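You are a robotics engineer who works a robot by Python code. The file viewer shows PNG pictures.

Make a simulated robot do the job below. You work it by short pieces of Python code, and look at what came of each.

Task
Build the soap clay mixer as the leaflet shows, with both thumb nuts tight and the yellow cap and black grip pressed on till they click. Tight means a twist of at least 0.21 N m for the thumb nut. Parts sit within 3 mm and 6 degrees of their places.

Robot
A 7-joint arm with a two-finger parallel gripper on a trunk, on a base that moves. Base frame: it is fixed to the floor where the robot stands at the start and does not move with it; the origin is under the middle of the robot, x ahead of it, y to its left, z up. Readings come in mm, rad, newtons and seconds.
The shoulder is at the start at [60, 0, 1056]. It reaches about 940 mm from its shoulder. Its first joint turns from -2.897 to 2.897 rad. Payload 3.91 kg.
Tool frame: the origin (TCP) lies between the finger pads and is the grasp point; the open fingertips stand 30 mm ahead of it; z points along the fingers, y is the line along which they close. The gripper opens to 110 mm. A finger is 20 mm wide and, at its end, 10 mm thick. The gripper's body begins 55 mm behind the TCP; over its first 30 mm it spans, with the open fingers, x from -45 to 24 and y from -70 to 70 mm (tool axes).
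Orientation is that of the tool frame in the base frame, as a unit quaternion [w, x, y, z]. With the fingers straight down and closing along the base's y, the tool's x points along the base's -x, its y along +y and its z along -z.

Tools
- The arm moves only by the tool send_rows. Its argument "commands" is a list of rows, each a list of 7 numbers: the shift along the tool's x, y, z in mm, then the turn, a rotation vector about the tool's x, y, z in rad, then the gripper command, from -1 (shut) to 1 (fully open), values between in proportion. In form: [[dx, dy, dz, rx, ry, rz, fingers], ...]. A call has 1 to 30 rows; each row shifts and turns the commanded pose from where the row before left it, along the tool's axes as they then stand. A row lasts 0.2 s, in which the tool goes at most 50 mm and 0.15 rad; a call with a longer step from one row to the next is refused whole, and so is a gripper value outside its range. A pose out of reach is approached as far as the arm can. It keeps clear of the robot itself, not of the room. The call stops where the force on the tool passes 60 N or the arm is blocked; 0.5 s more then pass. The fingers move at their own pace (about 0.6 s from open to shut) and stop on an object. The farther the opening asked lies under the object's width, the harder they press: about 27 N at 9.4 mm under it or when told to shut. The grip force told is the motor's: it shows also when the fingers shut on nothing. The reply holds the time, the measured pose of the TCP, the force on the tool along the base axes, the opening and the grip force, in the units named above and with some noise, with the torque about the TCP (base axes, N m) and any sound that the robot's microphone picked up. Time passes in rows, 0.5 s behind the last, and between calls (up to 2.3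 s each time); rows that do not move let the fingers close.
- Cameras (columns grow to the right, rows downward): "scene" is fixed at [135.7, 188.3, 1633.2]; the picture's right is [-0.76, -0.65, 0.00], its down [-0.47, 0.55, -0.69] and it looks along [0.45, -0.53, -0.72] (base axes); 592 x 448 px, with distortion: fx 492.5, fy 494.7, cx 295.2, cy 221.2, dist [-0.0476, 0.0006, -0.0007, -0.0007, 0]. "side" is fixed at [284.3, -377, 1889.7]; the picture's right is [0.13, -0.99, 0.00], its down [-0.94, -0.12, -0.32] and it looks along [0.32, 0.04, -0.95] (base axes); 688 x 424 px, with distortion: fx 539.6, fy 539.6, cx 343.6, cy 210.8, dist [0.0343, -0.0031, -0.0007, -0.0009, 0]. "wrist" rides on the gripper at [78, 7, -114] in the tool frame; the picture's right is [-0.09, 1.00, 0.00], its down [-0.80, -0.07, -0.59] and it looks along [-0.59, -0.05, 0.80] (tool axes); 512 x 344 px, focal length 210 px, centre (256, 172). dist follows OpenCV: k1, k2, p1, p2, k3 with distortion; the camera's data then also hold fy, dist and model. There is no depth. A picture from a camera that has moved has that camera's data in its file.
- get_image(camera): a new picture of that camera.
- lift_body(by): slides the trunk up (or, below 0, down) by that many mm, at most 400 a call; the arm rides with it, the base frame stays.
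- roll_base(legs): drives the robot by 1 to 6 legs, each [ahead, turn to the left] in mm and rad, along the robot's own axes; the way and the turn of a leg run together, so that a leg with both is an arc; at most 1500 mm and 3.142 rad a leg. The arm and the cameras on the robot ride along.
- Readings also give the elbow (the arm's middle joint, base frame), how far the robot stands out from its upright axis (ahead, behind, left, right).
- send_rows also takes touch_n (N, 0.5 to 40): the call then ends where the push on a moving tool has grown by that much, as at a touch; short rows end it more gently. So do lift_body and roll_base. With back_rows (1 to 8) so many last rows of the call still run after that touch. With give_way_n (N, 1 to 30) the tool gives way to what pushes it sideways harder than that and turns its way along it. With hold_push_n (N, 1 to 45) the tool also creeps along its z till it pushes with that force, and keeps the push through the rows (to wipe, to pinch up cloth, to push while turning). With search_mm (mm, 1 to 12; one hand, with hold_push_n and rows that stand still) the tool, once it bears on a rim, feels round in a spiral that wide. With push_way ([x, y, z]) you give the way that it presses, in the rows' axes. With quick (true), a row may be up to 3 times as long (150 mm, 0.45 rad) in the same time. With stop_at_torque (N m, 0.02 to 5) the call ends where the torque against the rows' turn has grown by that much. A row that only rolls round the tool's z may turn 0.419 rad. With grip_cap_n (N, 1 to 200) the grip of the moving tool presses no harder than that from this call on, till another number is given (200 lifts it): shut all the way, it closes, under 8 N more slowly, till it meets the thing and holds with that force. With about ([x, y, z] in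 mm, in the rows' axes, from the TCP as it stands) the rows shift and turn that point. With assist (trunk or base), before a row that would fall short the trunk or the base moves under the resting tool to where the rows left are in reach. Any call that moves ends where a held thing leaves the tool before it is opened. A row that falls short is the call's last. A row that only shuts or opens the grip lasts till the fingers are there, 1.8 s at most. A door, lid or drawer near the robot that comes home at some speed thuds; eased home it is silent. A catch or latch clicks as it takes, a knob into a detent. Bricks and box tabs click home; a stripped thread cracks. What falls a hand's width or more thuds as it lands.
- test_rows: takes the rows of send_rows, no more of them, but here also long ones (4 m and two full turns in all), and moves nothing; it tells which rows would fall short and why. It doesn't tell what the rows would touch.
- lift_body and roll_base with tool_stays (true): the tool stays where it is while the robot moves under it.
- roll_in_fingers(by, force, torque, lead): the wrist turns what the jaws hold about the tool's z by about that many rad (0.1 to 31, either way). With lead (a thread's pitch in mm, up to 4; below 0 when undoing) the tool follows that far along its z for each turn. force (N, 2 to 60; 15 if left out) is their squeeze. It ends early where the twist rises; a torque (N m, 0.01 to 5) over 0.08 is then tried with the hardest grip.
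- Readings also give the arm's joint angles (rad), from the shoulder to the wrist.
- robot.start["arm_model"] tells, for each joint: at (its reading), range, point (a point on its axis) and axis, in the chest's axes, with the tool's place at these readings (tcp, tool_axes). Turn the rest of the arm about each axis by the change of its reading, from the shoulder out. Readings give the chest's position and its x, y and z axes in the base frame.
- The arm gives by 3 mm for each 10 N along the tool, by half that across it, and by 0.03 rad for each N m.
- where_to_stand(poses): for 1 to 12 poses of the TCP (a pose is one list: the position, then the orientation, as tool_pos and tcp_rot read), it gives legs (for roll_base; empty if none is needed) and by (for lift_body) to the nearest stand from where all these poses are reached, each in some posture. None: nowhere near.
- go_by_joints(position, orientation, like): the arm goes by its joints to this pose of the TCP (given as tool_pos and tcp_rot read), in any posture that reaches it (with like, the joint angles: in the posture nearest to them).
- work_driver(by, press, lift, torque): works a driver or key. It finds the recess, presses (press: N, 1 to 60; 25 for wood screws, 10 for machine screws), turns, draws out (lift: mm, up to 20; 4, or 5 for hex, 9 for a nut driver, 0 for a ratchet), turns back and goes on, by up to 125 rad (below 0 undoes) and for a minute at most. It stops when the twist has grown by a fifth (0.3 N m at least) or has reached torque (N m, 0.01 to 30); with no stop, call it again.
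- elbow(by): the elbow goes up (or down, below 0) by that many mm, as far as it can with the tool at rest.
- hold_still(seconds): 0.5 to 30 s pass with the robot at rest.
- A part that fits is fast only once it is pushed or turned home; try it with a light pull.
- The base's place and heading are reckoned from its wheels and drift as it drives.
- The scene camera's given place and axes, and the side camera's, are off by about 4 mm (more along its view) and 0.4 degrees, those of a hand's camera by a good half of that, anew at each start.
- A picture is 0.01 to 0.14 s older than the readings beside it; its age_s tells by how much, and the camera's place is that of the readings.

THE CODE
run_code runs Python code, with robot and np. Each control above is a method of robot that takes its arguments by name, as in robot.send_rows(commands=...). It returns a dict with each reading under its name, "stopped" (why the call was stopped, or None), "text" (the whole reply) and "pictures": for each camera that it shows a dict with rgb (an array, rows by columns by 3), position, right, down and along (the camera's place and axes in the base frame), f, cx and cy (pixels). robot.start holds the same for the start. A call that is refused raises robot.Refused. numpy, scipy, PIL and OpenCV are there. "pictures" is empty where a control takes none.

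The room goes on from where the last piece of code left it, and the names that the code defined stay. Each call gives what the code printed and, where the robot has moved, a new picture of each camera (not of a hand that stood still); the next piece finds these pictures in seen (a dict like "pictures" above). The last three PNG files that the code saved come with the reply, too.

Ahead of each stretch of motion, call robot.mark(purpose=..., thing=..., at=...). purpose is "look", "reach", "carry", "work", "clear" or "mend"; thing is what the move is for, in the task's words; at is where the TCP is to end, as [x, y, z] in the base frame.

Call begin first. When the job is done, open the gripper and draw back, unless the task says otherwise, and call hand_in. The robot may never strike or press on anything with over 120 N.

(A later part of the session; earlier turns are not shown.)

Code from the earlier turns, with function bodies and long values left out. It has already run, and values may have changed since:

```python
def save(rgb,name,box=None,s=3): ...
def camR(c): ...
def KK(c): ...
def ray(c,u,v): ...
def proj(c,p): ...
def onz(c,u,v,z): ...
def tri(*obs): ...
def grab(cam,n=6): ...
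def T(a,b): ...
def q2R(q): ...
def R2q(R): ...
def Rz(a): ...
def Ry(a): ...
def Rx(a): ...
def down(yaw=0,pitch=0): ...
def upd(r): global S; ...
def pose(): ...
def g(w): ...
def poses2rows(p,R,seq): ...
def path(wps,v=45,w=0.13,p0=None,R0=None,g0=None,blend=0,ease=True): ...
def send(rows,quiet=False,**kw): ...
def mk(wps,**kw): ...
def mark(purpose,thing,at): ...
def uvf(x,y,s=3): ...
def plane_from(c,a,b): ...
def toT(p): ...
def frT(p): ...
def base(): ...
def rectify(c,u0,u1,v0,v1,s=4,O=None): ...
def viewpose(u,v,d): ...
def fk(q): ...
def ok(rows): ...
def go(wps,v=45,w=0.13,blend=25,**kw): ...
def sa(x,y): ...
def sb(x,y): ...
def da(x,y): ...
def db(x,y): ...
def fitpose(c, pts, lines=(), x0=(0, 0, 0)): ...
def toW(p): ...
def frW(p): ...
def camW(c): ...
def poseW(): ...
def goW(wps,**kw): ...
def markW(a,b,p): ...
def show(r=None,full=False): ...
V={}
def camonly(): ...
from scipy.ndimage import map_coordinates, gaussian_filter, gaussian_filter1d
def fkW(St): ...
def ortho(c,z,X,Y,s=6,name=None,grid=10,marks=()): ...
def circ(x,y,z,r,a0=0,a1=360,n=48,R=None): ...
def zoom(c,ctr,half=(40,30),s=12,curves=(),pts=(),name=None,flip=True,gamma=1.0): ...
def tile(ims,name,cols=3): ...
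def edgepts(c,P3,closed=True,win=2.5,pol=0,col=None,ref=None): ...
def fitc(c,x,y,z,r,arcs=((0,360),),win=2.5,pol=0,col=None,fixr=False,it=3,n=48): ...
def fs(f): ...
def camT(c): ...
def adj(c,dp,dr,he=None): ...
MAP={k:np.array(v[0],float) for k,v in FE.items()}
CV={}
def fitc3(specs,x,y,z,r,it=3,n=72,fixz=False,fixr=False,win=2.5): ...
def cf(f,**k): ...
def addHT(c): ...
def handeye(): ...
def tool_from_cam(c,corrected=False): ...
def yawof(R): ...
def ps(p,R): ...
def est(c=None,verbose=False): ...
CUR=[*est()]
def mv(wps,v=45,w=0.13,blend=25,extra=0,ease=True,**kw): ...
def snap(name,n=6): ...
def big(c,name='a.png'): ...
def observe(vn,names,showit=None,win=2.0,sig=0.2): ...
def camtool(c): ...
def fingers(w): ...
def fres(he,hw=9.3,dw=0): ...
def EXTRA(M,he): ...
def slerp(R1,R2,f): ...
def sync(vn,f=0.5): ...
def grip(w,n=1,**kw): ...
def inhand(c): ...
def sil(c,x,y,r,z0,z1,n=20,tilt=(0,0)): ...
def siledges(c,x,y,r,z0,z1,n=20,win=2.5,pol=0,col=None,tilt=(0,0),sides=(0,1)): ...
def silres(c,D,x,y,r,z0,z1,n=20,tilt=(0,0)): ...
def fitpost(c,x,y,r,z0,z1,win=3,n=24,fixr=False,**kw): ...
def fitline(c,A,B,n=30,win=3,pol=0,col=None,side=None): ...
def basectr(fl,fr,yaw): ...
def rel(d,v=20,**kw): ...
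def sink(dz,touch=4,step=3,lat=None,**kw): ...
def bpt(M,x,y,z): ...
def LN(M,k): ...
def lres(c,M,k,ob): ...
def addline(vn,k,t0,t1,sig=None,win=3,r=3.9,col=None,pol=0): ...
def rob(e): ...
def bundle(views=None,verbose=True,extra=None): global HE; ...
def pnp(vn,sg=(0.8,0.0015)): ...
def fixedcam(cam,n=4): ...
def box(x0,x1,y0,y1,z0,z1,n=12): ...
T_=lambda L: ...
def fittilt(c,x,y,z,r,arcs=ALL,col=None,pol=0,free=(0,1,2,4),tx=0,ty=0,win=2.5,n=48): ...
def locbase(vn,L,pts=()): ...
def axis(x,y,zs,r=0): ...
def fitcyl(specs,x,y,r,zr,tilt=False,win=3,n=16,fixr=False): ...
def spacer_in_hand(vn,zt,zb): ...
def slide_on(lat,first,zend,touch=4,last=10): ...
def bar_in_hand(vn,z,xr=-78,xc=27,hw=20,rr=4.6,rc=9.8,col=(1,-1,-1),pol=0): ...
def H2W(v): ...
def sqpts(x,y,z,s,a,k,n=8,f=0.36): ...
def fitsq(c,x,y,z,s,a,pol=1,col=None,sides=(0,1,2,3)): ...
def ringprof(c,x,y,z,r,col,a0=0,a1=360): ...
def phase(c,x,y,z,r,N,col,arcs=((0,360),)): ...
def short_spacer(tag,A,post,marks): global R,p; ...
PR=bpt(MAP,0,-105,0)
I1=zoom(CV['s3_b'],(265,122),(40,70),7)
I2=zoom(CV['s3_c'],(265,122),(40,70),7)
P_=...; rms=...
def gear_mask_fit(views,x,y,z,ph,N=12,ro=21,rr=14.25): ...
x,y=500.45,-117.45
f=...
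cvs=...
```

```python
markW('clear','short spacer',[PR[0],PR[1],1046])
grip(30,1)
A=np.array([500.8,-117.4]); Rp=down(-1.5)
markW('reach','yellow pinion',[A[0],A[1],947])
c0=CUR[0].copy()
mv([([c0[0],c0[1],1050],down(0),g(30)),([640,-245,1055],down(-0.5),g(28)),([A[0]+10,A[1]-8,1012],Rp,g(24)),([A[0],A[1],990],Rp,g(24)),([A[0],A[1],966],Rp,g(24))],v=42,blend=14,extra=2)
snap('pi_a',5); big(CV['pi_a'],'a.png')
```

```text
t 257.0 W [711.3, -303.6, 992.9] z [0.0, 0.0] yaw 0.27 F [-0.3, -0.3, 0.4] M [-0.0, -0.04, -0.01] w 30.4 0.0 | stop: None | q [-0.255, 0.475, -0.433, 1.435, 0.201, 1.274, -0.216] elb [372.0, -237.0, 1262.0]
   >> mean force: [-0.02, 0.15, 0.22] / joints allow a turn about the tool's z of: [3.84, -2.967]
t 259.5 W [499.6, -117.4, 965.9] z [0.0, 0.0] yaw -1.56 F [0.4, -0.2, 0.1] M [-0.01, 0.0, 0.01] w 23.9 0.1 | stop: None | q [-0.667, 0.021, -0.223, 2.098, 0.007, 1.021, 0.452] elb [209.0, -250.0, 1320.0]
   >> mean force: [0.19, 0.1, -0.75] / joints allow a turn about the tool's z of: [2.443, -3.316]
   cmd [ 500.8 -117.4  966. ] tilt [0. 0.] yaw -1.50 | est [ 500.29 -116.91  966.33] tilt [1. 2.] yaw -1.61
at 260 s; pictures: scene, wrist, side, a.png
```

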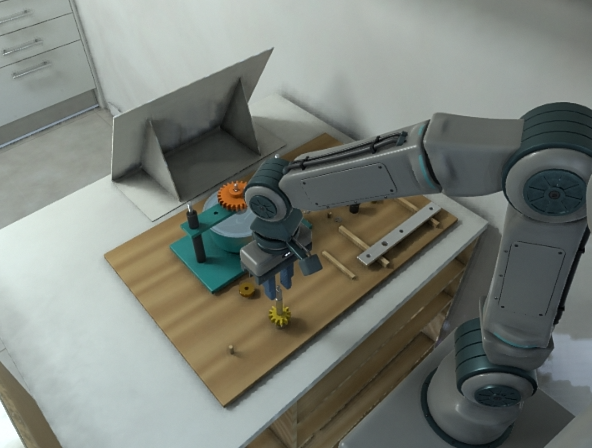

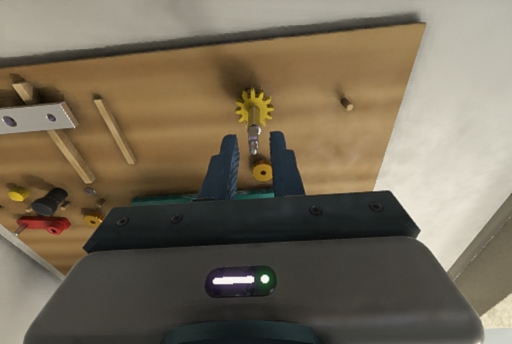

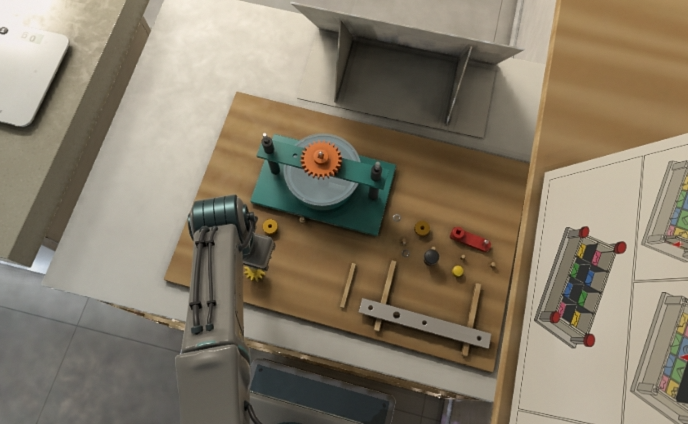

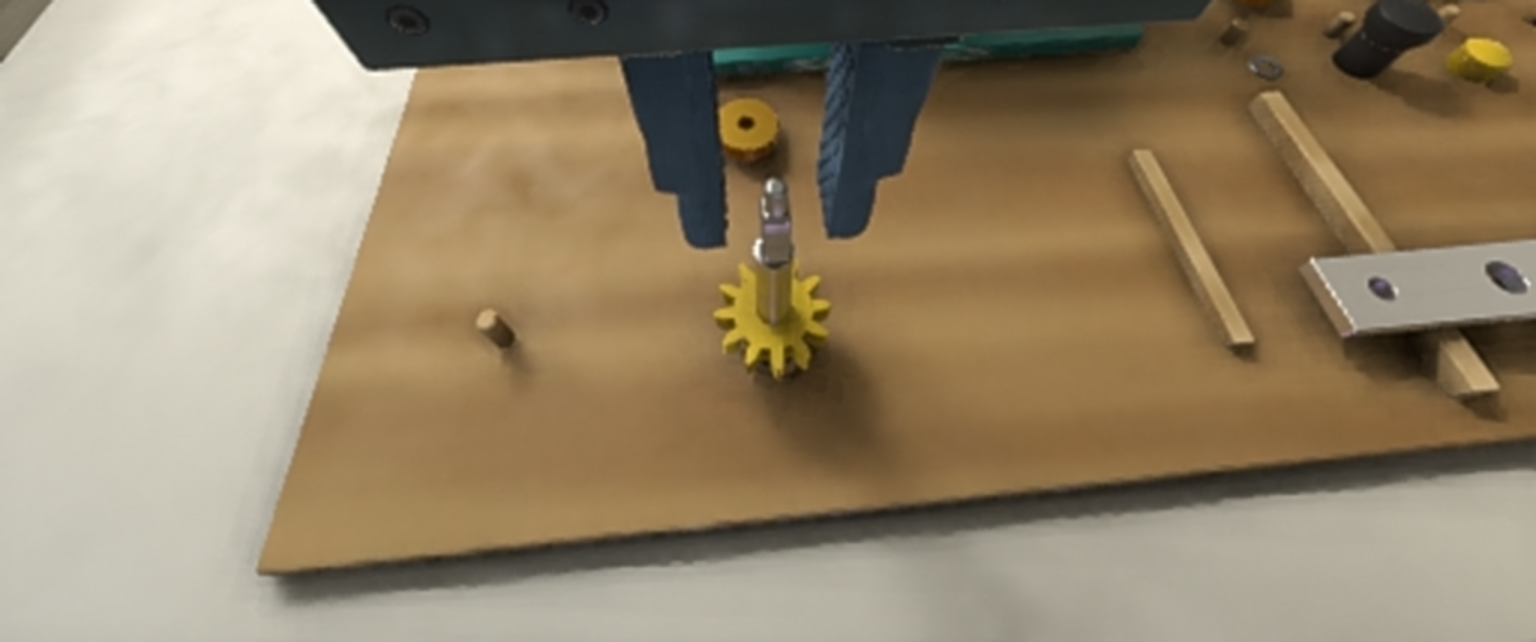

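```python
observe('pi_a',['nut1','greyL','greyP','wash2'],'b.png',win=3)
c=pnp('pi_a'); p,R=tool_from_cam(c,True); print(ps(p,R))
P_,rms,cv=fitcyl([(CV['pi_a'],880,905),(CV['s3_a'],880,905),(CV['s3_b'],880,905),(CV['pad_b'],885,905),(CV['teal_d'],890,908),(CV['bowl_a'],880,900)],500.4,-117.4,6,890); print(P_,rms)
print(fs(fitpost(c,500.4,-117.4,6,880,905)))
def teeth_model(x,y,z,ph,N=12,ro=20.6,rr=14.25):
    # outline points of tooth tips and roots
    pts=[]
    for k in range(N):
        a=ph+360/N*k
        for r,hw in ((ro,0.6),(19.3,1.45),(18,2.0),(16,2.1),(14.6,2.0)):
            for s in(-1,1): pts.append(np.array([r,s*hw,0])@Rz(a).T+[x,y,z])
    return np.array(pts)
def fit_teeth(cs,x,y,z,ph,N=12,col=(1,1,-2),r=17.5,fixz=True,arcs=((70,290),)):
    from scipy.optimize import minimize
    ims=[c['rgb'].astype(float)@np.array(col,float) for c in cs]
    def score(q):
        s=0
        for c,im in zip(cs,ims):
            for a0,a1 in arcs:
                a=np.radians(np.linspace(a0,a1,300))
                for rr in (r-1.5,r,r+1.2):
                    P3=np.c_[q[0]+rr*np.cos(a),q[1]+rr*np.sin(a),np.full(len(a),z if fixz else q[3])]; uv=proj(c,P3)
                    v=map_coordinates(im,[uv[:,1],uv[:,0]],order=1); v=v-gaussian_filter1d(v,300/(a1-a0)*360/N*0.6)
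                    s+=(v*np.cos(N*(a-np.radians(q[2])))).mean()
        return -s
    x0=[x,y,ph]+([] if fixz else [z]); n=len(x0)
    s=minimize(score,x0,method='Nelder-Mead',options=dict(initial_simplex=np.vstack([x0,np.array(x0)+np.eye(n)*0.8]),xatol=.01,fatol=.001)); return s.x,-s.fun
print(fit_teeth([CV['pi_a'],CV['s3_a'],CV['s3_b']],500.4,-117.4,865,-1.5,fixz=False))
print(fit_teeth([CV['pi_a']],500.4,-117.4,864.8,-1.5))
zoom(c,(254,125),(30,42),11,curves=[teeth_model(500.4,-117.4,864.8,-1.5),circ(500.8,-117.4,913.3,6,0,360,30)],name='a.png')
```

```text
pi_a dv [-0.73 -0.19 -0.05] [-0.5  0.8  0.3] {'nut1': 0.12, 'greyL': 0.12, 'greyP': 0.09, 'wash2': 0.27} {}
[ 500.34 -117.12  966.45] tilt [0.6 3.6] yaw -1.58
[ 500.391 -117.468    5.822    0.       0.   ] 0.28720171566606084
x 500.36 y -117.66 z 880.0 r 5.74 rms 0.15 n 45
(array([ 500.376, -117.466,   -1.942,  863.763]), np.float64(308.03452118769553))
(array([ 500.155, -117.351,   -1.45 ]), np.float64(87.26114779591452))
at 260 s; pictures: b.png, a.png
```

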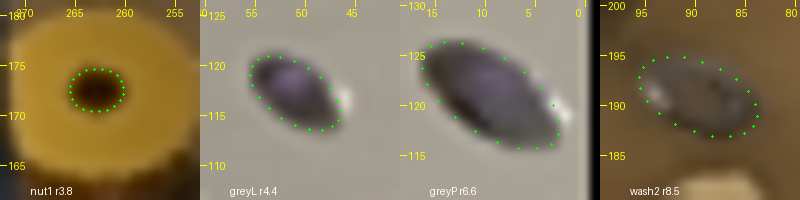

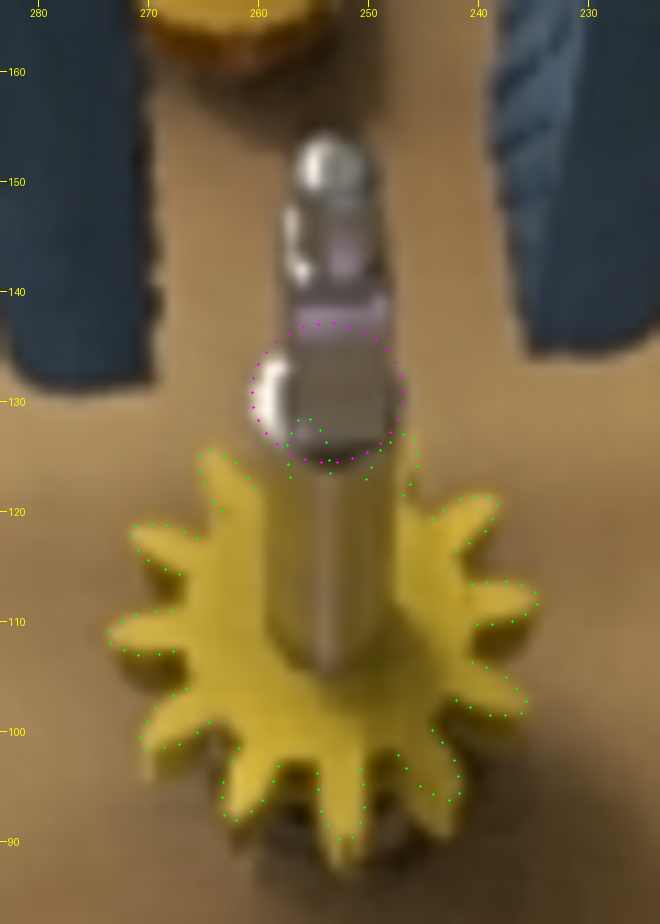

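```python
CUR[0]=p.copy()
mv([([500.6,-117.5,947.5],Rp,g(18))],v=12,extra=2)
c=snap('pi_b',4); observe('pi_b',['nut1','greyL','wash2'],win=3); c=pnp('pi_b'); p,R=tool_from_cam(c,True); print(ps(p,R))
assert np.abs(p[:2]-[500.6,-117.5]).max()<1.6
grip(0); grip(0,1)
c=snap('pi_c',5); observe('pi_c',['greyL','wash2'],win=3); c=pnp('pi_c'); p,R=tool_from_cam(c,True); print(ps(p,R))
ch=inhand(V['pi_c']); zg=864.3-p[2]
print(fit_teeth([ch],0,0,zg,0)); print(fs(fitpost(ch,0,0,6,zg+10,zg+40)))
print(fit_teeth([c],500.4,-117.4,864.3,-1.5))
big(c,'a.png')
```

```text
t 260.6 W [501.8, -116.4, 948.1] z [0.0, 0.0] yaw -1.68 F [-0.0, -0.4, 0.3] M [-0.03, 0.04, 0.03] w 17.4 0.1 | stop: None | q [-0.663, 0.047, -0.222, 2.128, 0.016, 0.967, 0.445] elb [220.0, -245.0, 1319.0]
   >> mean force: [-0.35, -0.1, -0.07] / joints allow a turn about the tool's z of: [2.443, -3.316]
   cmd [ 500.6 -117.5  947.5] tilt [0. 0.] yaw -1.50 | est [ 501.56 -116.12  947.86] tilt [-0.   1.8] yaw -1.69
pi_b dv [-0.88 -0.26 -0.02] [-0.6  0.6 -0.6] {'nut1': 0.06, 'greyL': 0.01, 'wash2': 0.36} {}
[ 501.42 -116.56  947.62] tilt [-0.3  2.1] yaw -1.68
t 261.2 W [501.9, -116.3, 948.0] z [0.0, 0.0] yaw -1.68 F [-0.7, 0.4, 0.1] M [-0.01, 0.0, 0.03] w 7.0 26.6 | stop: None | q [-0.663, 0.047, -0.222, 2.128, 0.014, 0.967, 0.445] elb [220.0, -245.0, 1319.0]
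   >> mean force: [-0.15, -0.21, -0.02] / joints allow a turn about the tool's z of: [2.443, -3.316]
t 261.5 W [501.9, -116.3, 948.0] z [0.0, 0.0] yaw -1.68 F [0.1, -0.0, 0.5] M [-0.06, 0.01, 0.02] w 7.0 27.7 | stop: None | q [-0.663, 0.047, -0.222, 2.128, 0.014, 0.967, 0.445] elb [220.0, -245.0, 1319.0]
   >> mean force: [-0.45, -0.24, -0.09] / joints allow a turn about the tool's z of: [2.443, -3.316]
pi_c dv [-0.77 -0.32  0.1 ] [-0.4  0.5 -0.8] {'greyL': 0.04, 'wash2': 0.13} {}
[ 501.54 -116.49  947.67] tilt [-0.1  1.7] yaw -1.69
(array([-0.844, -0.469, -0.013]), np.float64(90.1607716453272))
x -0.06 y -0.52 z -73.4 r 5.91 rms 0.15 n 41
(array([ 500.691, -116.753,   -1.598]), np.float64(89.92765552615928))
at 262 s; pictures: scene, wrist, side, a.png
```

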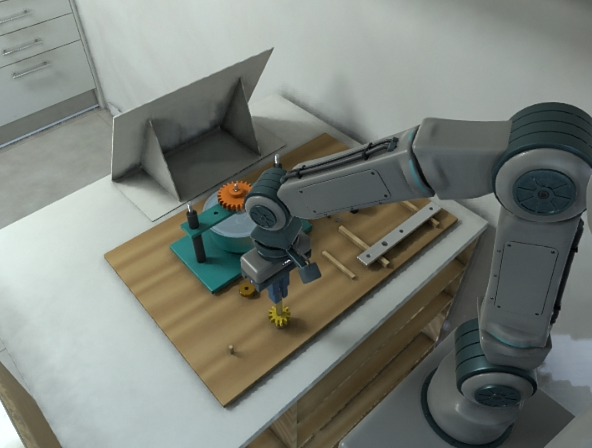

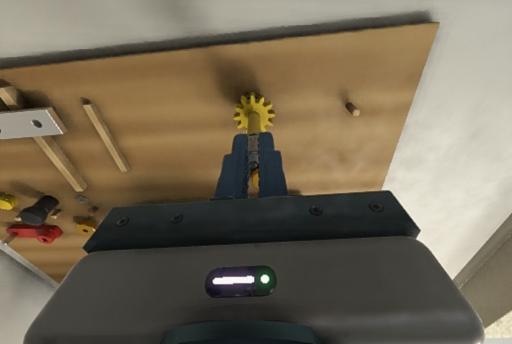

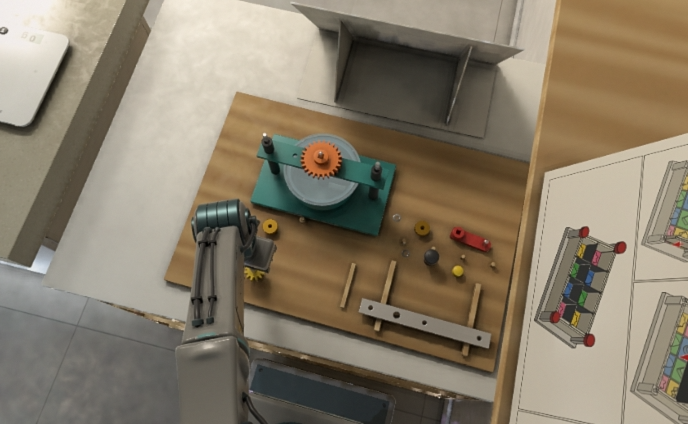

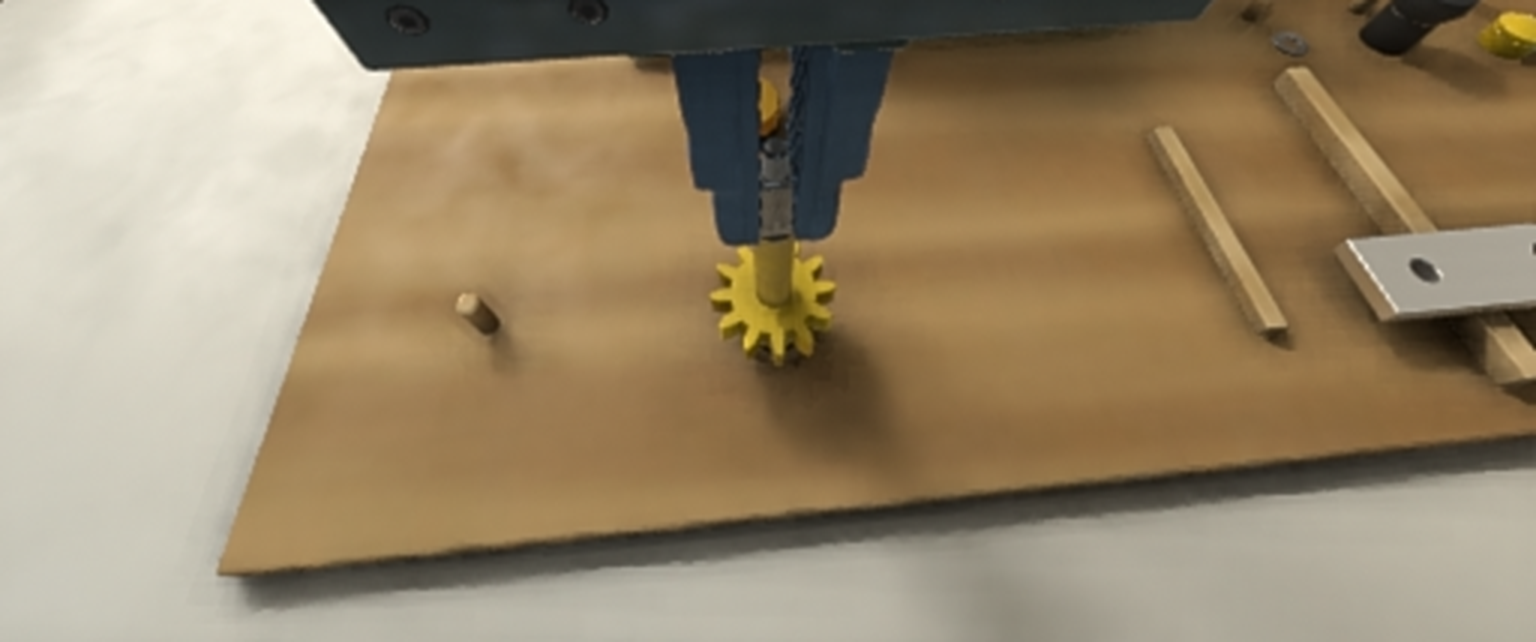

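```python
H=np.array(MAP['tP2']); T=H[:2]+[0.8,0.3]
markW('carry','yellow pinion',[T[0],T[1],1050])
CUR[0]=p.copy(); zpin=830.6-p[2]
r=rel([0,0,26],v=13)
assert not r['stopped'] and np.abs(r['ft_force']).max()<5
mv([([p[0]+2,p[1],1005],None),([620,-135,1078],None),([T[0]-6,T[1],1080],None),([T[0],T[1],1078],None),([T[0],T[1],1069],None)],v=42,blend=14,extra=2)
snap('pi_d',6); big(CV['pi_d'],'a.png')
```

```text
t 262.5 W [501.1, -118.5, 972.9] z [0.0, 0.0] yaw -1.68 F [-0.2, -0.3, -1.3] M [0.02, 0.03, 0.01] w 7.0 26.6 | stop: None | q [-0.661, 0.016, -0.218, 2.08, 0.005, 1.045, 0.452] elb [207.0, -251.0, 1325.0]
   >> joints allow a turn about the tool's z of: [2.443, -3.316]
   cmd [ 501.54 -116.49  973.67] tilt [0. 0.] yaw -1.50 | est [ 501.44 -117.58  973.58] tilt [0.1 0.7] yaw -1.68
t 264.9 W [717.4, -147.4, 1068.6] z [0.0, 0.0] yaw -1.68 F [0.4, -0.2, -1.1] M [0.02, -0.0, 0.01] w 7.0 27.4 | stop: None | q [-0.442, 0.497, -0.337, 1.159, 0.162, 1.508, 0.143] elb [370.0, -193.0, 1258.0]
   >> mean force: [0.33, -0.07, -0.89] / joints allow a turn about the tool's z of: [3.142, -3.316]
   cmd [ 717.38 -145.14 1069.  ] tilt [0. 0.] yaw -1.50 | est [ 717.23 -146.24 1069.34] tilt [0.8 1.9] yaw -1.62
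at 265 s; pictures: scene, wrist, side, a.png
```

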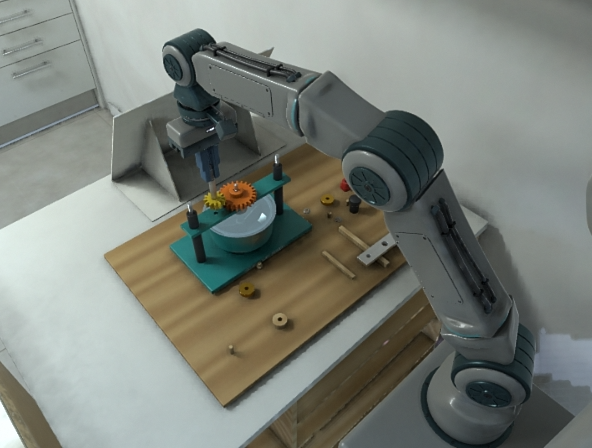

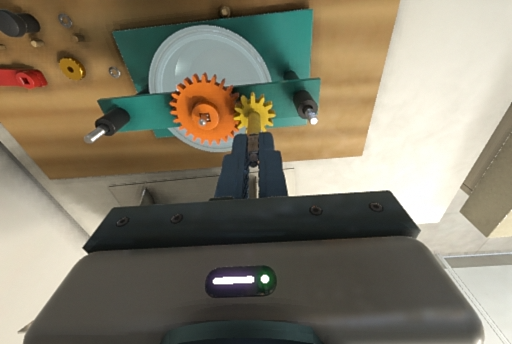

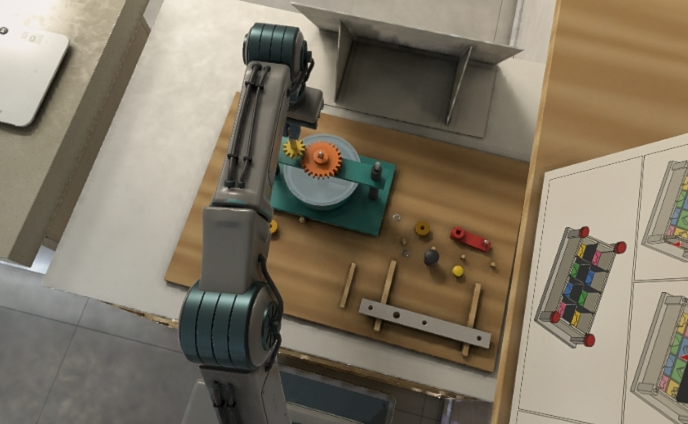

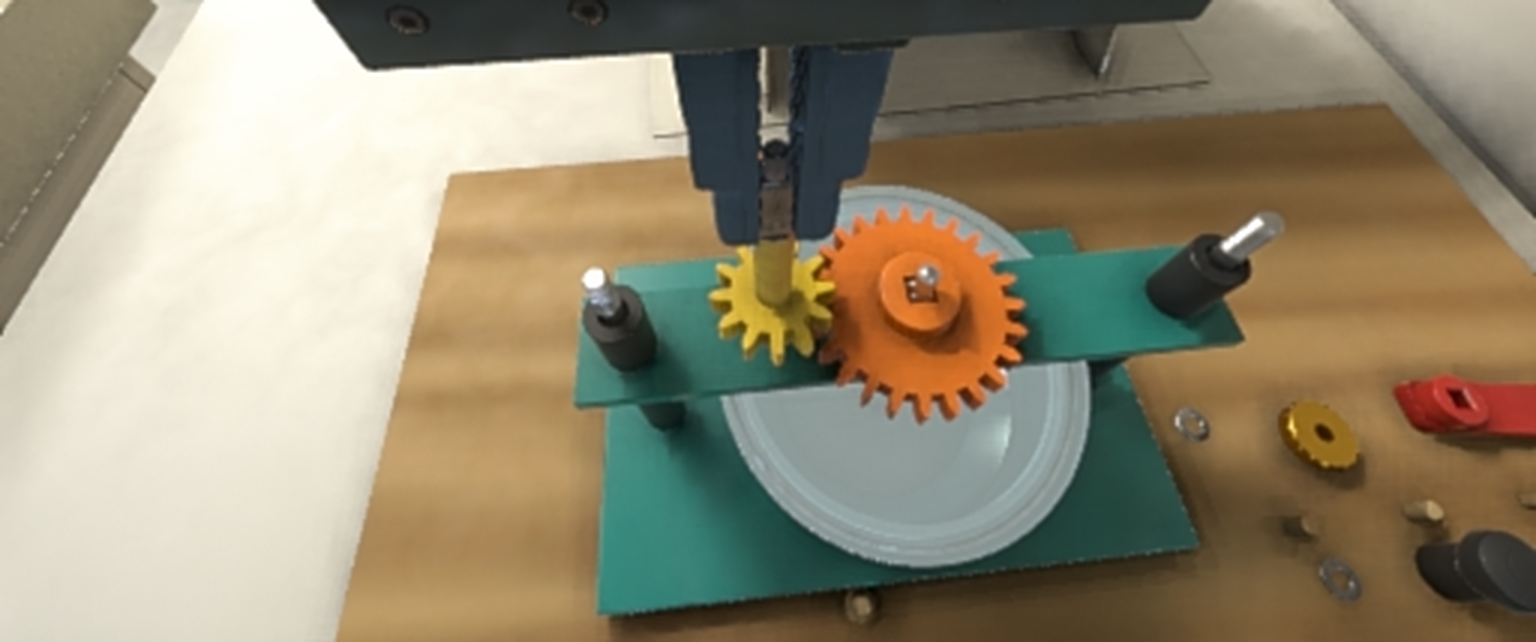

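```python
c,cvs=locbase('pi_d',[('pL',990,1004),('pR',988,1004),('eN',.02,.97),('eR',.03,.3),('eL',.03,.35)],['nut2','wash1'])
p,R=tool_from_cam(c,True)
ch=inhand(V['pi_d']); ft,sc=fit_teeth([ch],0,0,zg,0,col=(0,1,-1),arcs=((60,230),)); print(ft,sc); fp=fitpost(ch,0,0,6,zg+10,zg+40); print(fs(fp))
ft0,_=fit_teeth([inhand(V['pi_c'])],0,0,zg,0,col=(0,1,-1),arcs=((60,230),)); print('same arcs before',ft0)
# grip point (-0.8,0) at z=-22
top=np.array([-0.8,0.0,-22]); gt=np.array([-0.844+ft[0]-ft0[0],-0.5+ft[1]-ft0[1],zg]); pin=gt+(gt-top)/(gt[2]-top[2])*(zpin-zg)
print('gear',H2W(gt),'pin',H2W(pin),'hole',H)
f=fitc(c,715.1,-198,976.4,14); print(fs(f),phase(c,f['x'],f['y'],966.3,36,24,(2,-1,-1),arcs=((130,400),)))
zoom(c,(240,112),(50,35),11,curves=[circ(*H,4.4,0,360,20),teeth_model(*H2W(gt),-1.6)],name='a.png')
sc_=fixedcam('scene'); zoom(sc_,(220,195),(30,25),16,name='b.png',flip=False)
```

```text
pi_d dv [-0.15  0.34 -0.07] [-1.2  1.2  0.3] {'nut2': 0.1, 'wash1': 0.51} {'pL': 1.28, 'pR': 0.08, 'eN': 0.03, 'eR': 0.16, 'eL': 0.32}
tool [ 717.29 -146.29 1069.28] tilt [-0.3  1.2] yaw -1.62
[-1.314 -0.372 -0.498] 50.150832063876486
x -0.05 y -0.47 z -73.4 r 5.94 rms 0.14 n 40
same arcs before [-1.379 -0.897 -1.812]
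gear [ 716.486 -146.142  985.916] pin [ 716.488 -146.087  952.216] hole [ 716.58 -145.44  946.6 ]
x 715.14 y -197.68 z 976.4 r 13.94 rms 0.15 n 42 (np.float64(5.857864405549283), np.float64(51.21992046069599))
at 265 s; pictures: a.png, b.png
```

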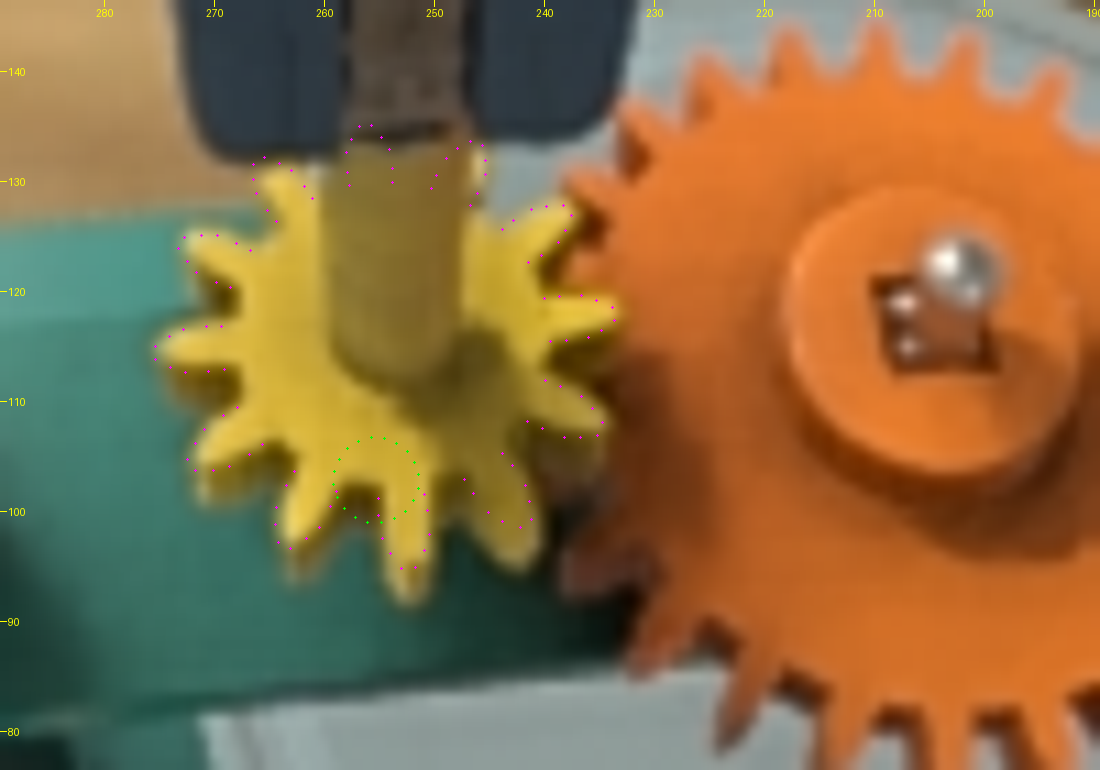

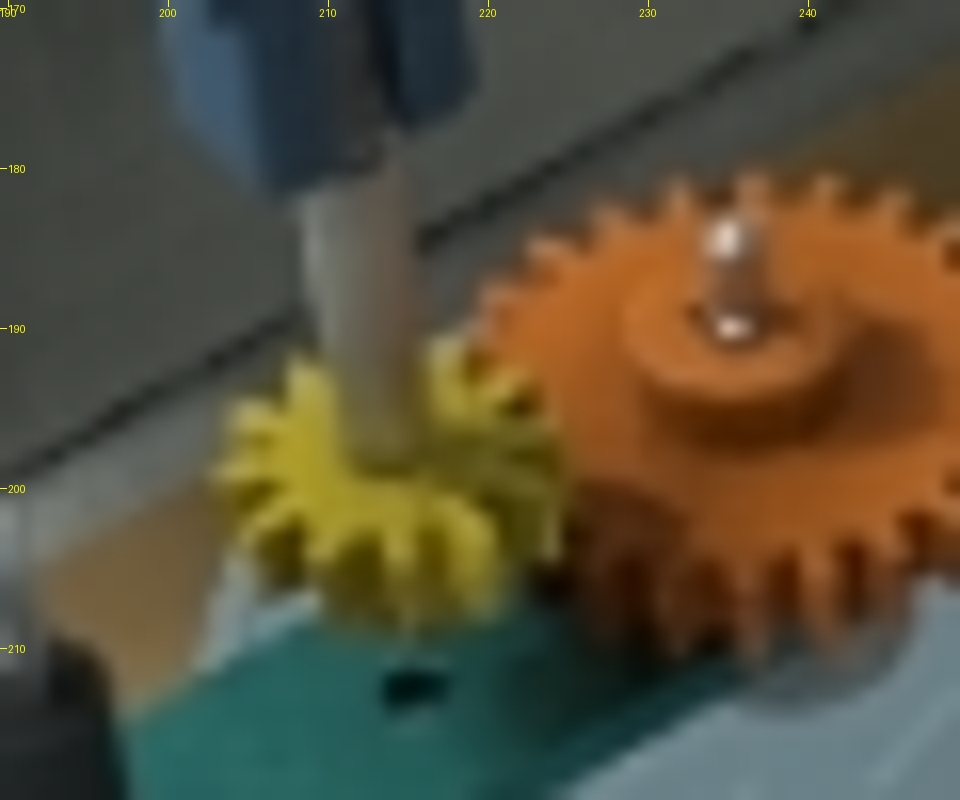

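```python
CUR[0]=p.copy(); d=np.array([H[0],H[1]+0.3])-H2W(pin)[:2]; print(d)
r=sink(24,touch=3,step=2,lat=d)
c=snap('pi_e',6); c,cvs=locbase('pi_e',[('pR',988,1004),('eN',.02,.97),('eR',.03,.3),('eL',.03,.35)],['nut2','wash1'])
p,R=tool_from_cam(c,True); print('gear top',H2W(gt),'pin',H2W(pin))
zoom(c,(240,117),(50,35),11,curves=[teeth_model(*H2W(gt),-1.6)],name='a.png')
sc_=fixedcam('scene'); zoom(sc_,(220,195),(30,25),16,name='b.png',flip=False)
```

```text
[0.092 0.947]
t 266.9 W [716.8, -146.4, 1060.4] z [0.0, 0.0] yaw -1.68 F [-0.3, -0.1, 1.4] M [-0.03, 0.0, -0.02] w 7.0 26.7 | stop: stopped in row 7: the force on the tool changed by as much as was asked; the commanded pose now lies on the row's line, as far along as the tool got | q [-0.445, 0.499, -0.335, 1.182, 0.159, 1.485, 0.145] elb [369.0, -190.0, 1259.0]
   >> joints allow a turn about the tool's z of: [3.142, -3.316] / stopped in row 7: the force on the tool changed by as much as was asked; the commanded pose now lies on the row's line, as far along as the tool got
   cmd [ 717.38 -145.34 1045.28] tilt [0. 0.] yaw -1.50 | est [ 717.02 -145.23 1060.36] tilt [0.4 0.5] yaw -1.64
pi_e dv [ 0.11 -0.24  0.51] [-1.6  1.7 -0.1] {'nut2': 0.07, 'wash1': 1.39} {'pR': 0.09, 'eN': 0.15, 'eR': 0.04, 'eL': 0.09}
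tool [ 717.39 -145.59 1060.17] tilt [-0.6 -0.4] yaw -1.64
gear top [ 716.561 -145.573  976.805] pin [ 716.553 -145.574  943.105]
at 267 s; pictures: scene, wrist, side, a.png, b.png
```

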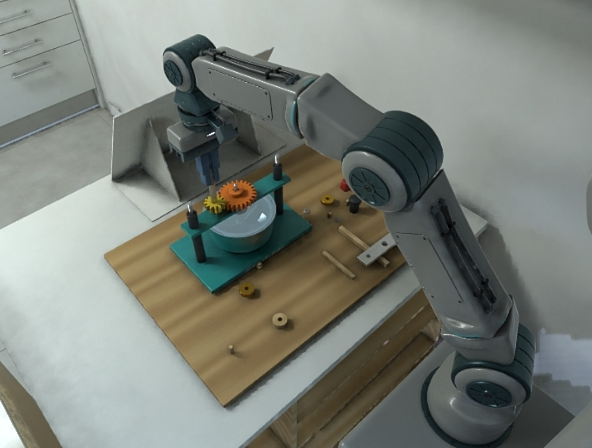

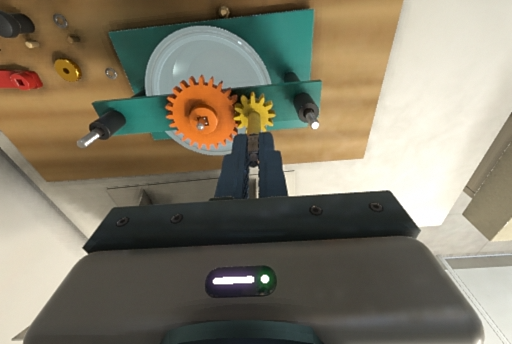

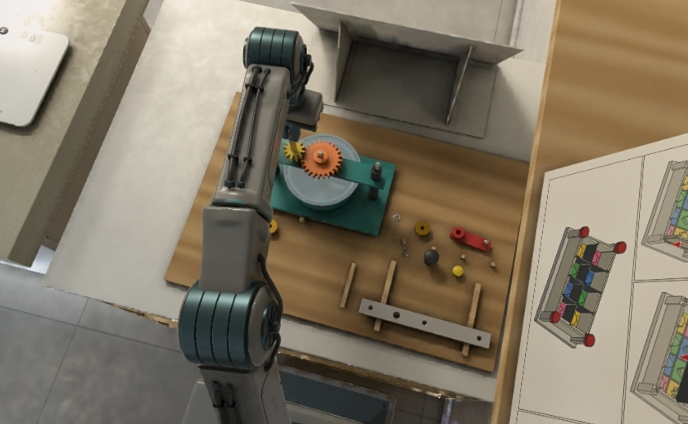

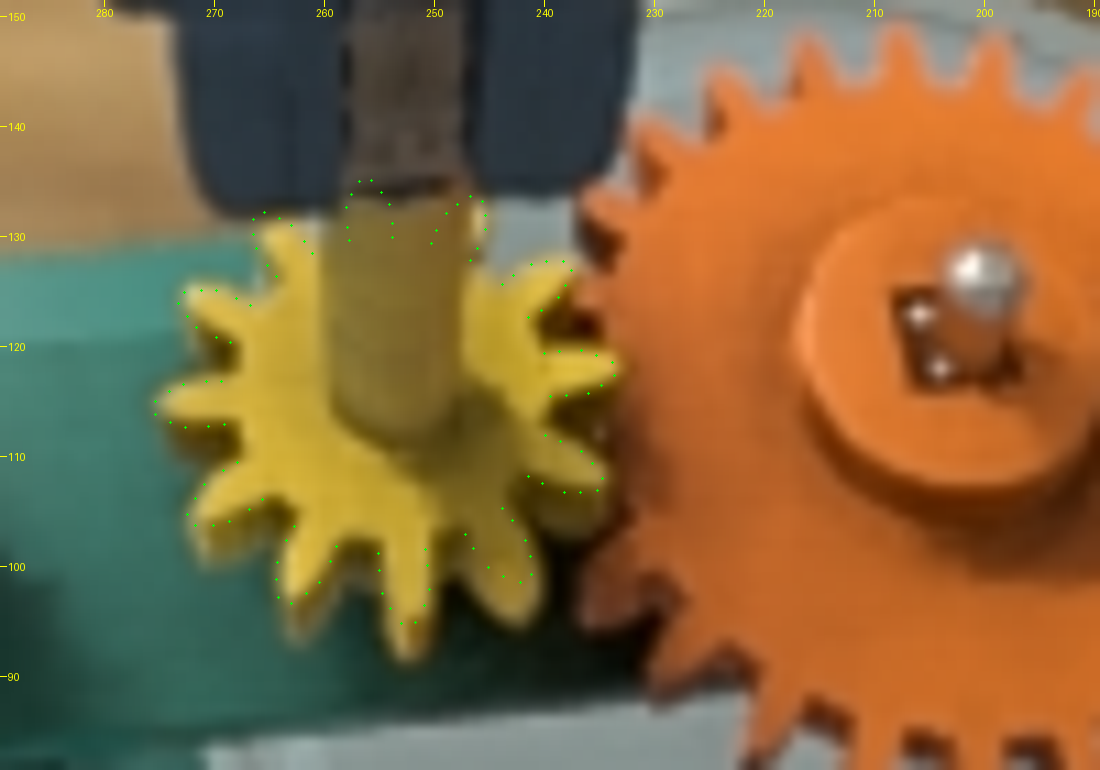

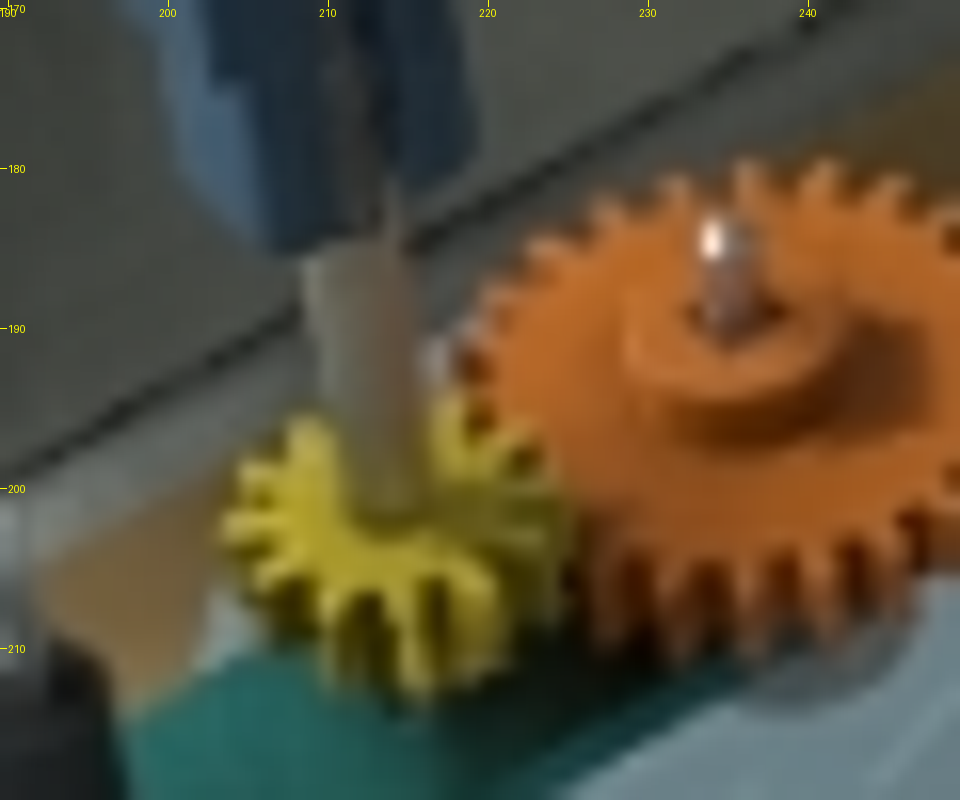

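```python
import os,glob
print(sorted(glob.glob('*.png')), [k for k in V if k not in CV])
for vn in ('pi_d','pi_e'):
    c=CV[vn]; f=fitc(c,715.1,-198,976.4,14); print(vn,fs(f),phase(c,f['x'],f['y'],966.3,36,24,(2,-1,-1),arcs=((130,400),)))
    print('  teeth',fit_teeth([c],715.1,-198,966.3,6,N=24,col=(2,-1,-1),r=35.7,arcs=((130,410),),fixz=True), 'tip',fs(fitc(c,715.1,-198.5,990,3.5,win=3)))
tile([ortho(CV[v],966.3,(670,760),(-244,-120),6,marks=[(715.1,-198,39),(715.1,-198,32.25),(716.6,-145.45,21)]) for v in ('pi_d','pi_e')],'a.png',2)
sd=fixedcam('side'); zoom(sd,(310,155),(40,28),14,name='b.png',flip=False)
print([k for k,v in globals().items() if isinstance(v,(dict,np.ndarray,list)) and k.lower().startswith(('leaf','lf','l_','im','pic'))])
```

```text
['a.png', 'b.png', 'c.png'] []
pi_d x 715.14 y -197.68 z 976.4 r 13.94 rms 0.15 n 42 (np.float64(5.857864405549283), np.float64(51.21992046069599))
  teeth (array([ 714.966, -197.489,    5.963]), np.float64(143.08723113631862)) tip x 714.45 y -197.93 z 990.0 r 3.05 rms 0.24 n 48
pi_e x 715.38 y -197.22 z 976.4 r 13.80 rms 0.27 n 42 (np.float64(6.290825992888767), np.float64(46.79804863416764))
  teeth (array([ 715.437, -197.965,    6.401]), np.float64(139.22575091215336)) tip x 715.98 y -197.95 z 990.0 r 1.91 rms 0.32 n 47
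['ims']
at 267 s; pictures: a.png, b.png
```

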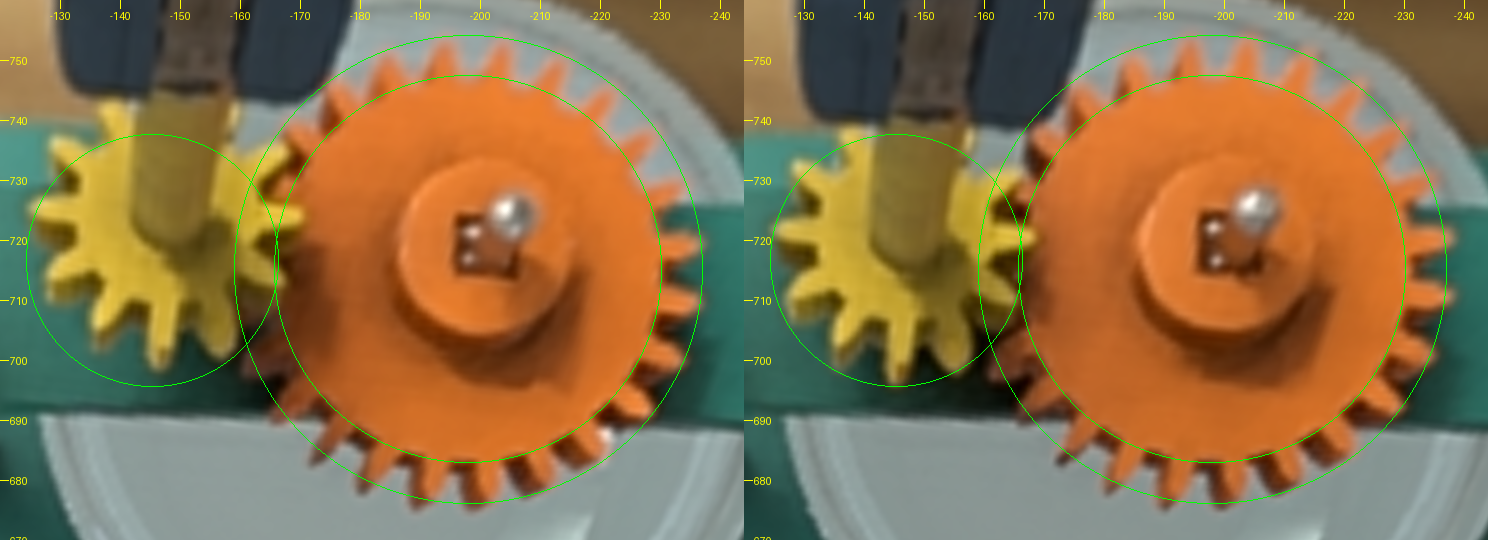

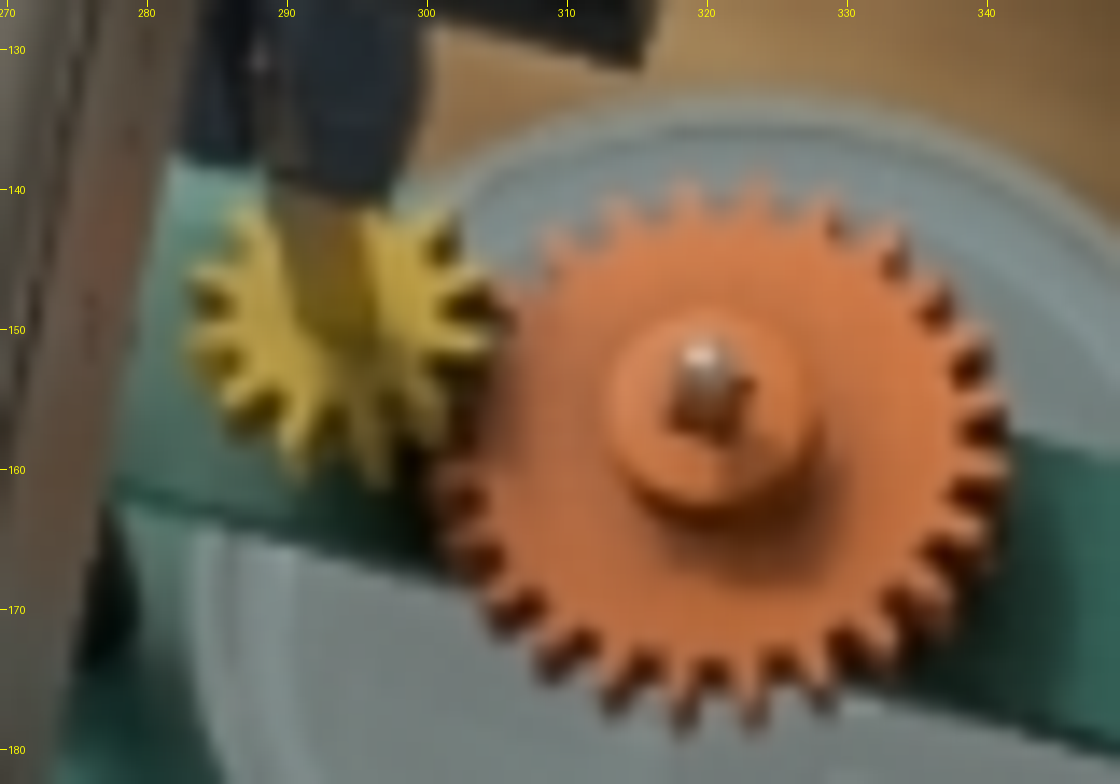

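```python
sc_=fixedcam('scene')
for z in (838,841,844):
    f=fitc(sc_,500.4,-117.4,z,4.4,pol=1,win=2); print(z,fs(f))
zoom(sc_,(280,321),(16,14),30,curves=[circ(500.4,-117.4,830.6,14,0,360,40),circ(500.4,-117.4,844,14,0,360,40),circ(500.4,-117.4,844,4.4,0,360,20)],name='a.png',flip=False,gamma=0.8)
zoom(CV['teal_d'],(393,140),(22,18),22,curves=[circ(500.4,-117.4,830.6,14,0,360,40),circ(500.4,-117.4,844,14,0,360,40),circ(500.4,-117.4,852.3,20.8,0,360,60),circ(500.4,-117.4,864.3,20.8,0,360,60)],name='b.png',gamma=0.6)
zoom(CV['pad_b'],(155,107),(28,24),18,curves=[circ(500.4,-117.4,830.6,14,0,360,40),circ(500.4,-117.4,844,14,0,360,40),circ(500.4,-117.4,852.3,20.8,0,360,60),circ(500.4,-117.4,864.3,20.8,0,360,60)],name='c.png',gamma=0.6)
```

```text
838 x 503.99 y -120.39 z 838.0 r 4.01 rms 0.04 n 48
841 x 502.48 y -119.16 z 841.0 r 3.98 rms 0.12 n 48
844 x 501.01 y -117.93 z 844.0 r 3.98 rms 0.03 n 48
at 267 s; pictures: a.png, b.png, c.png
```

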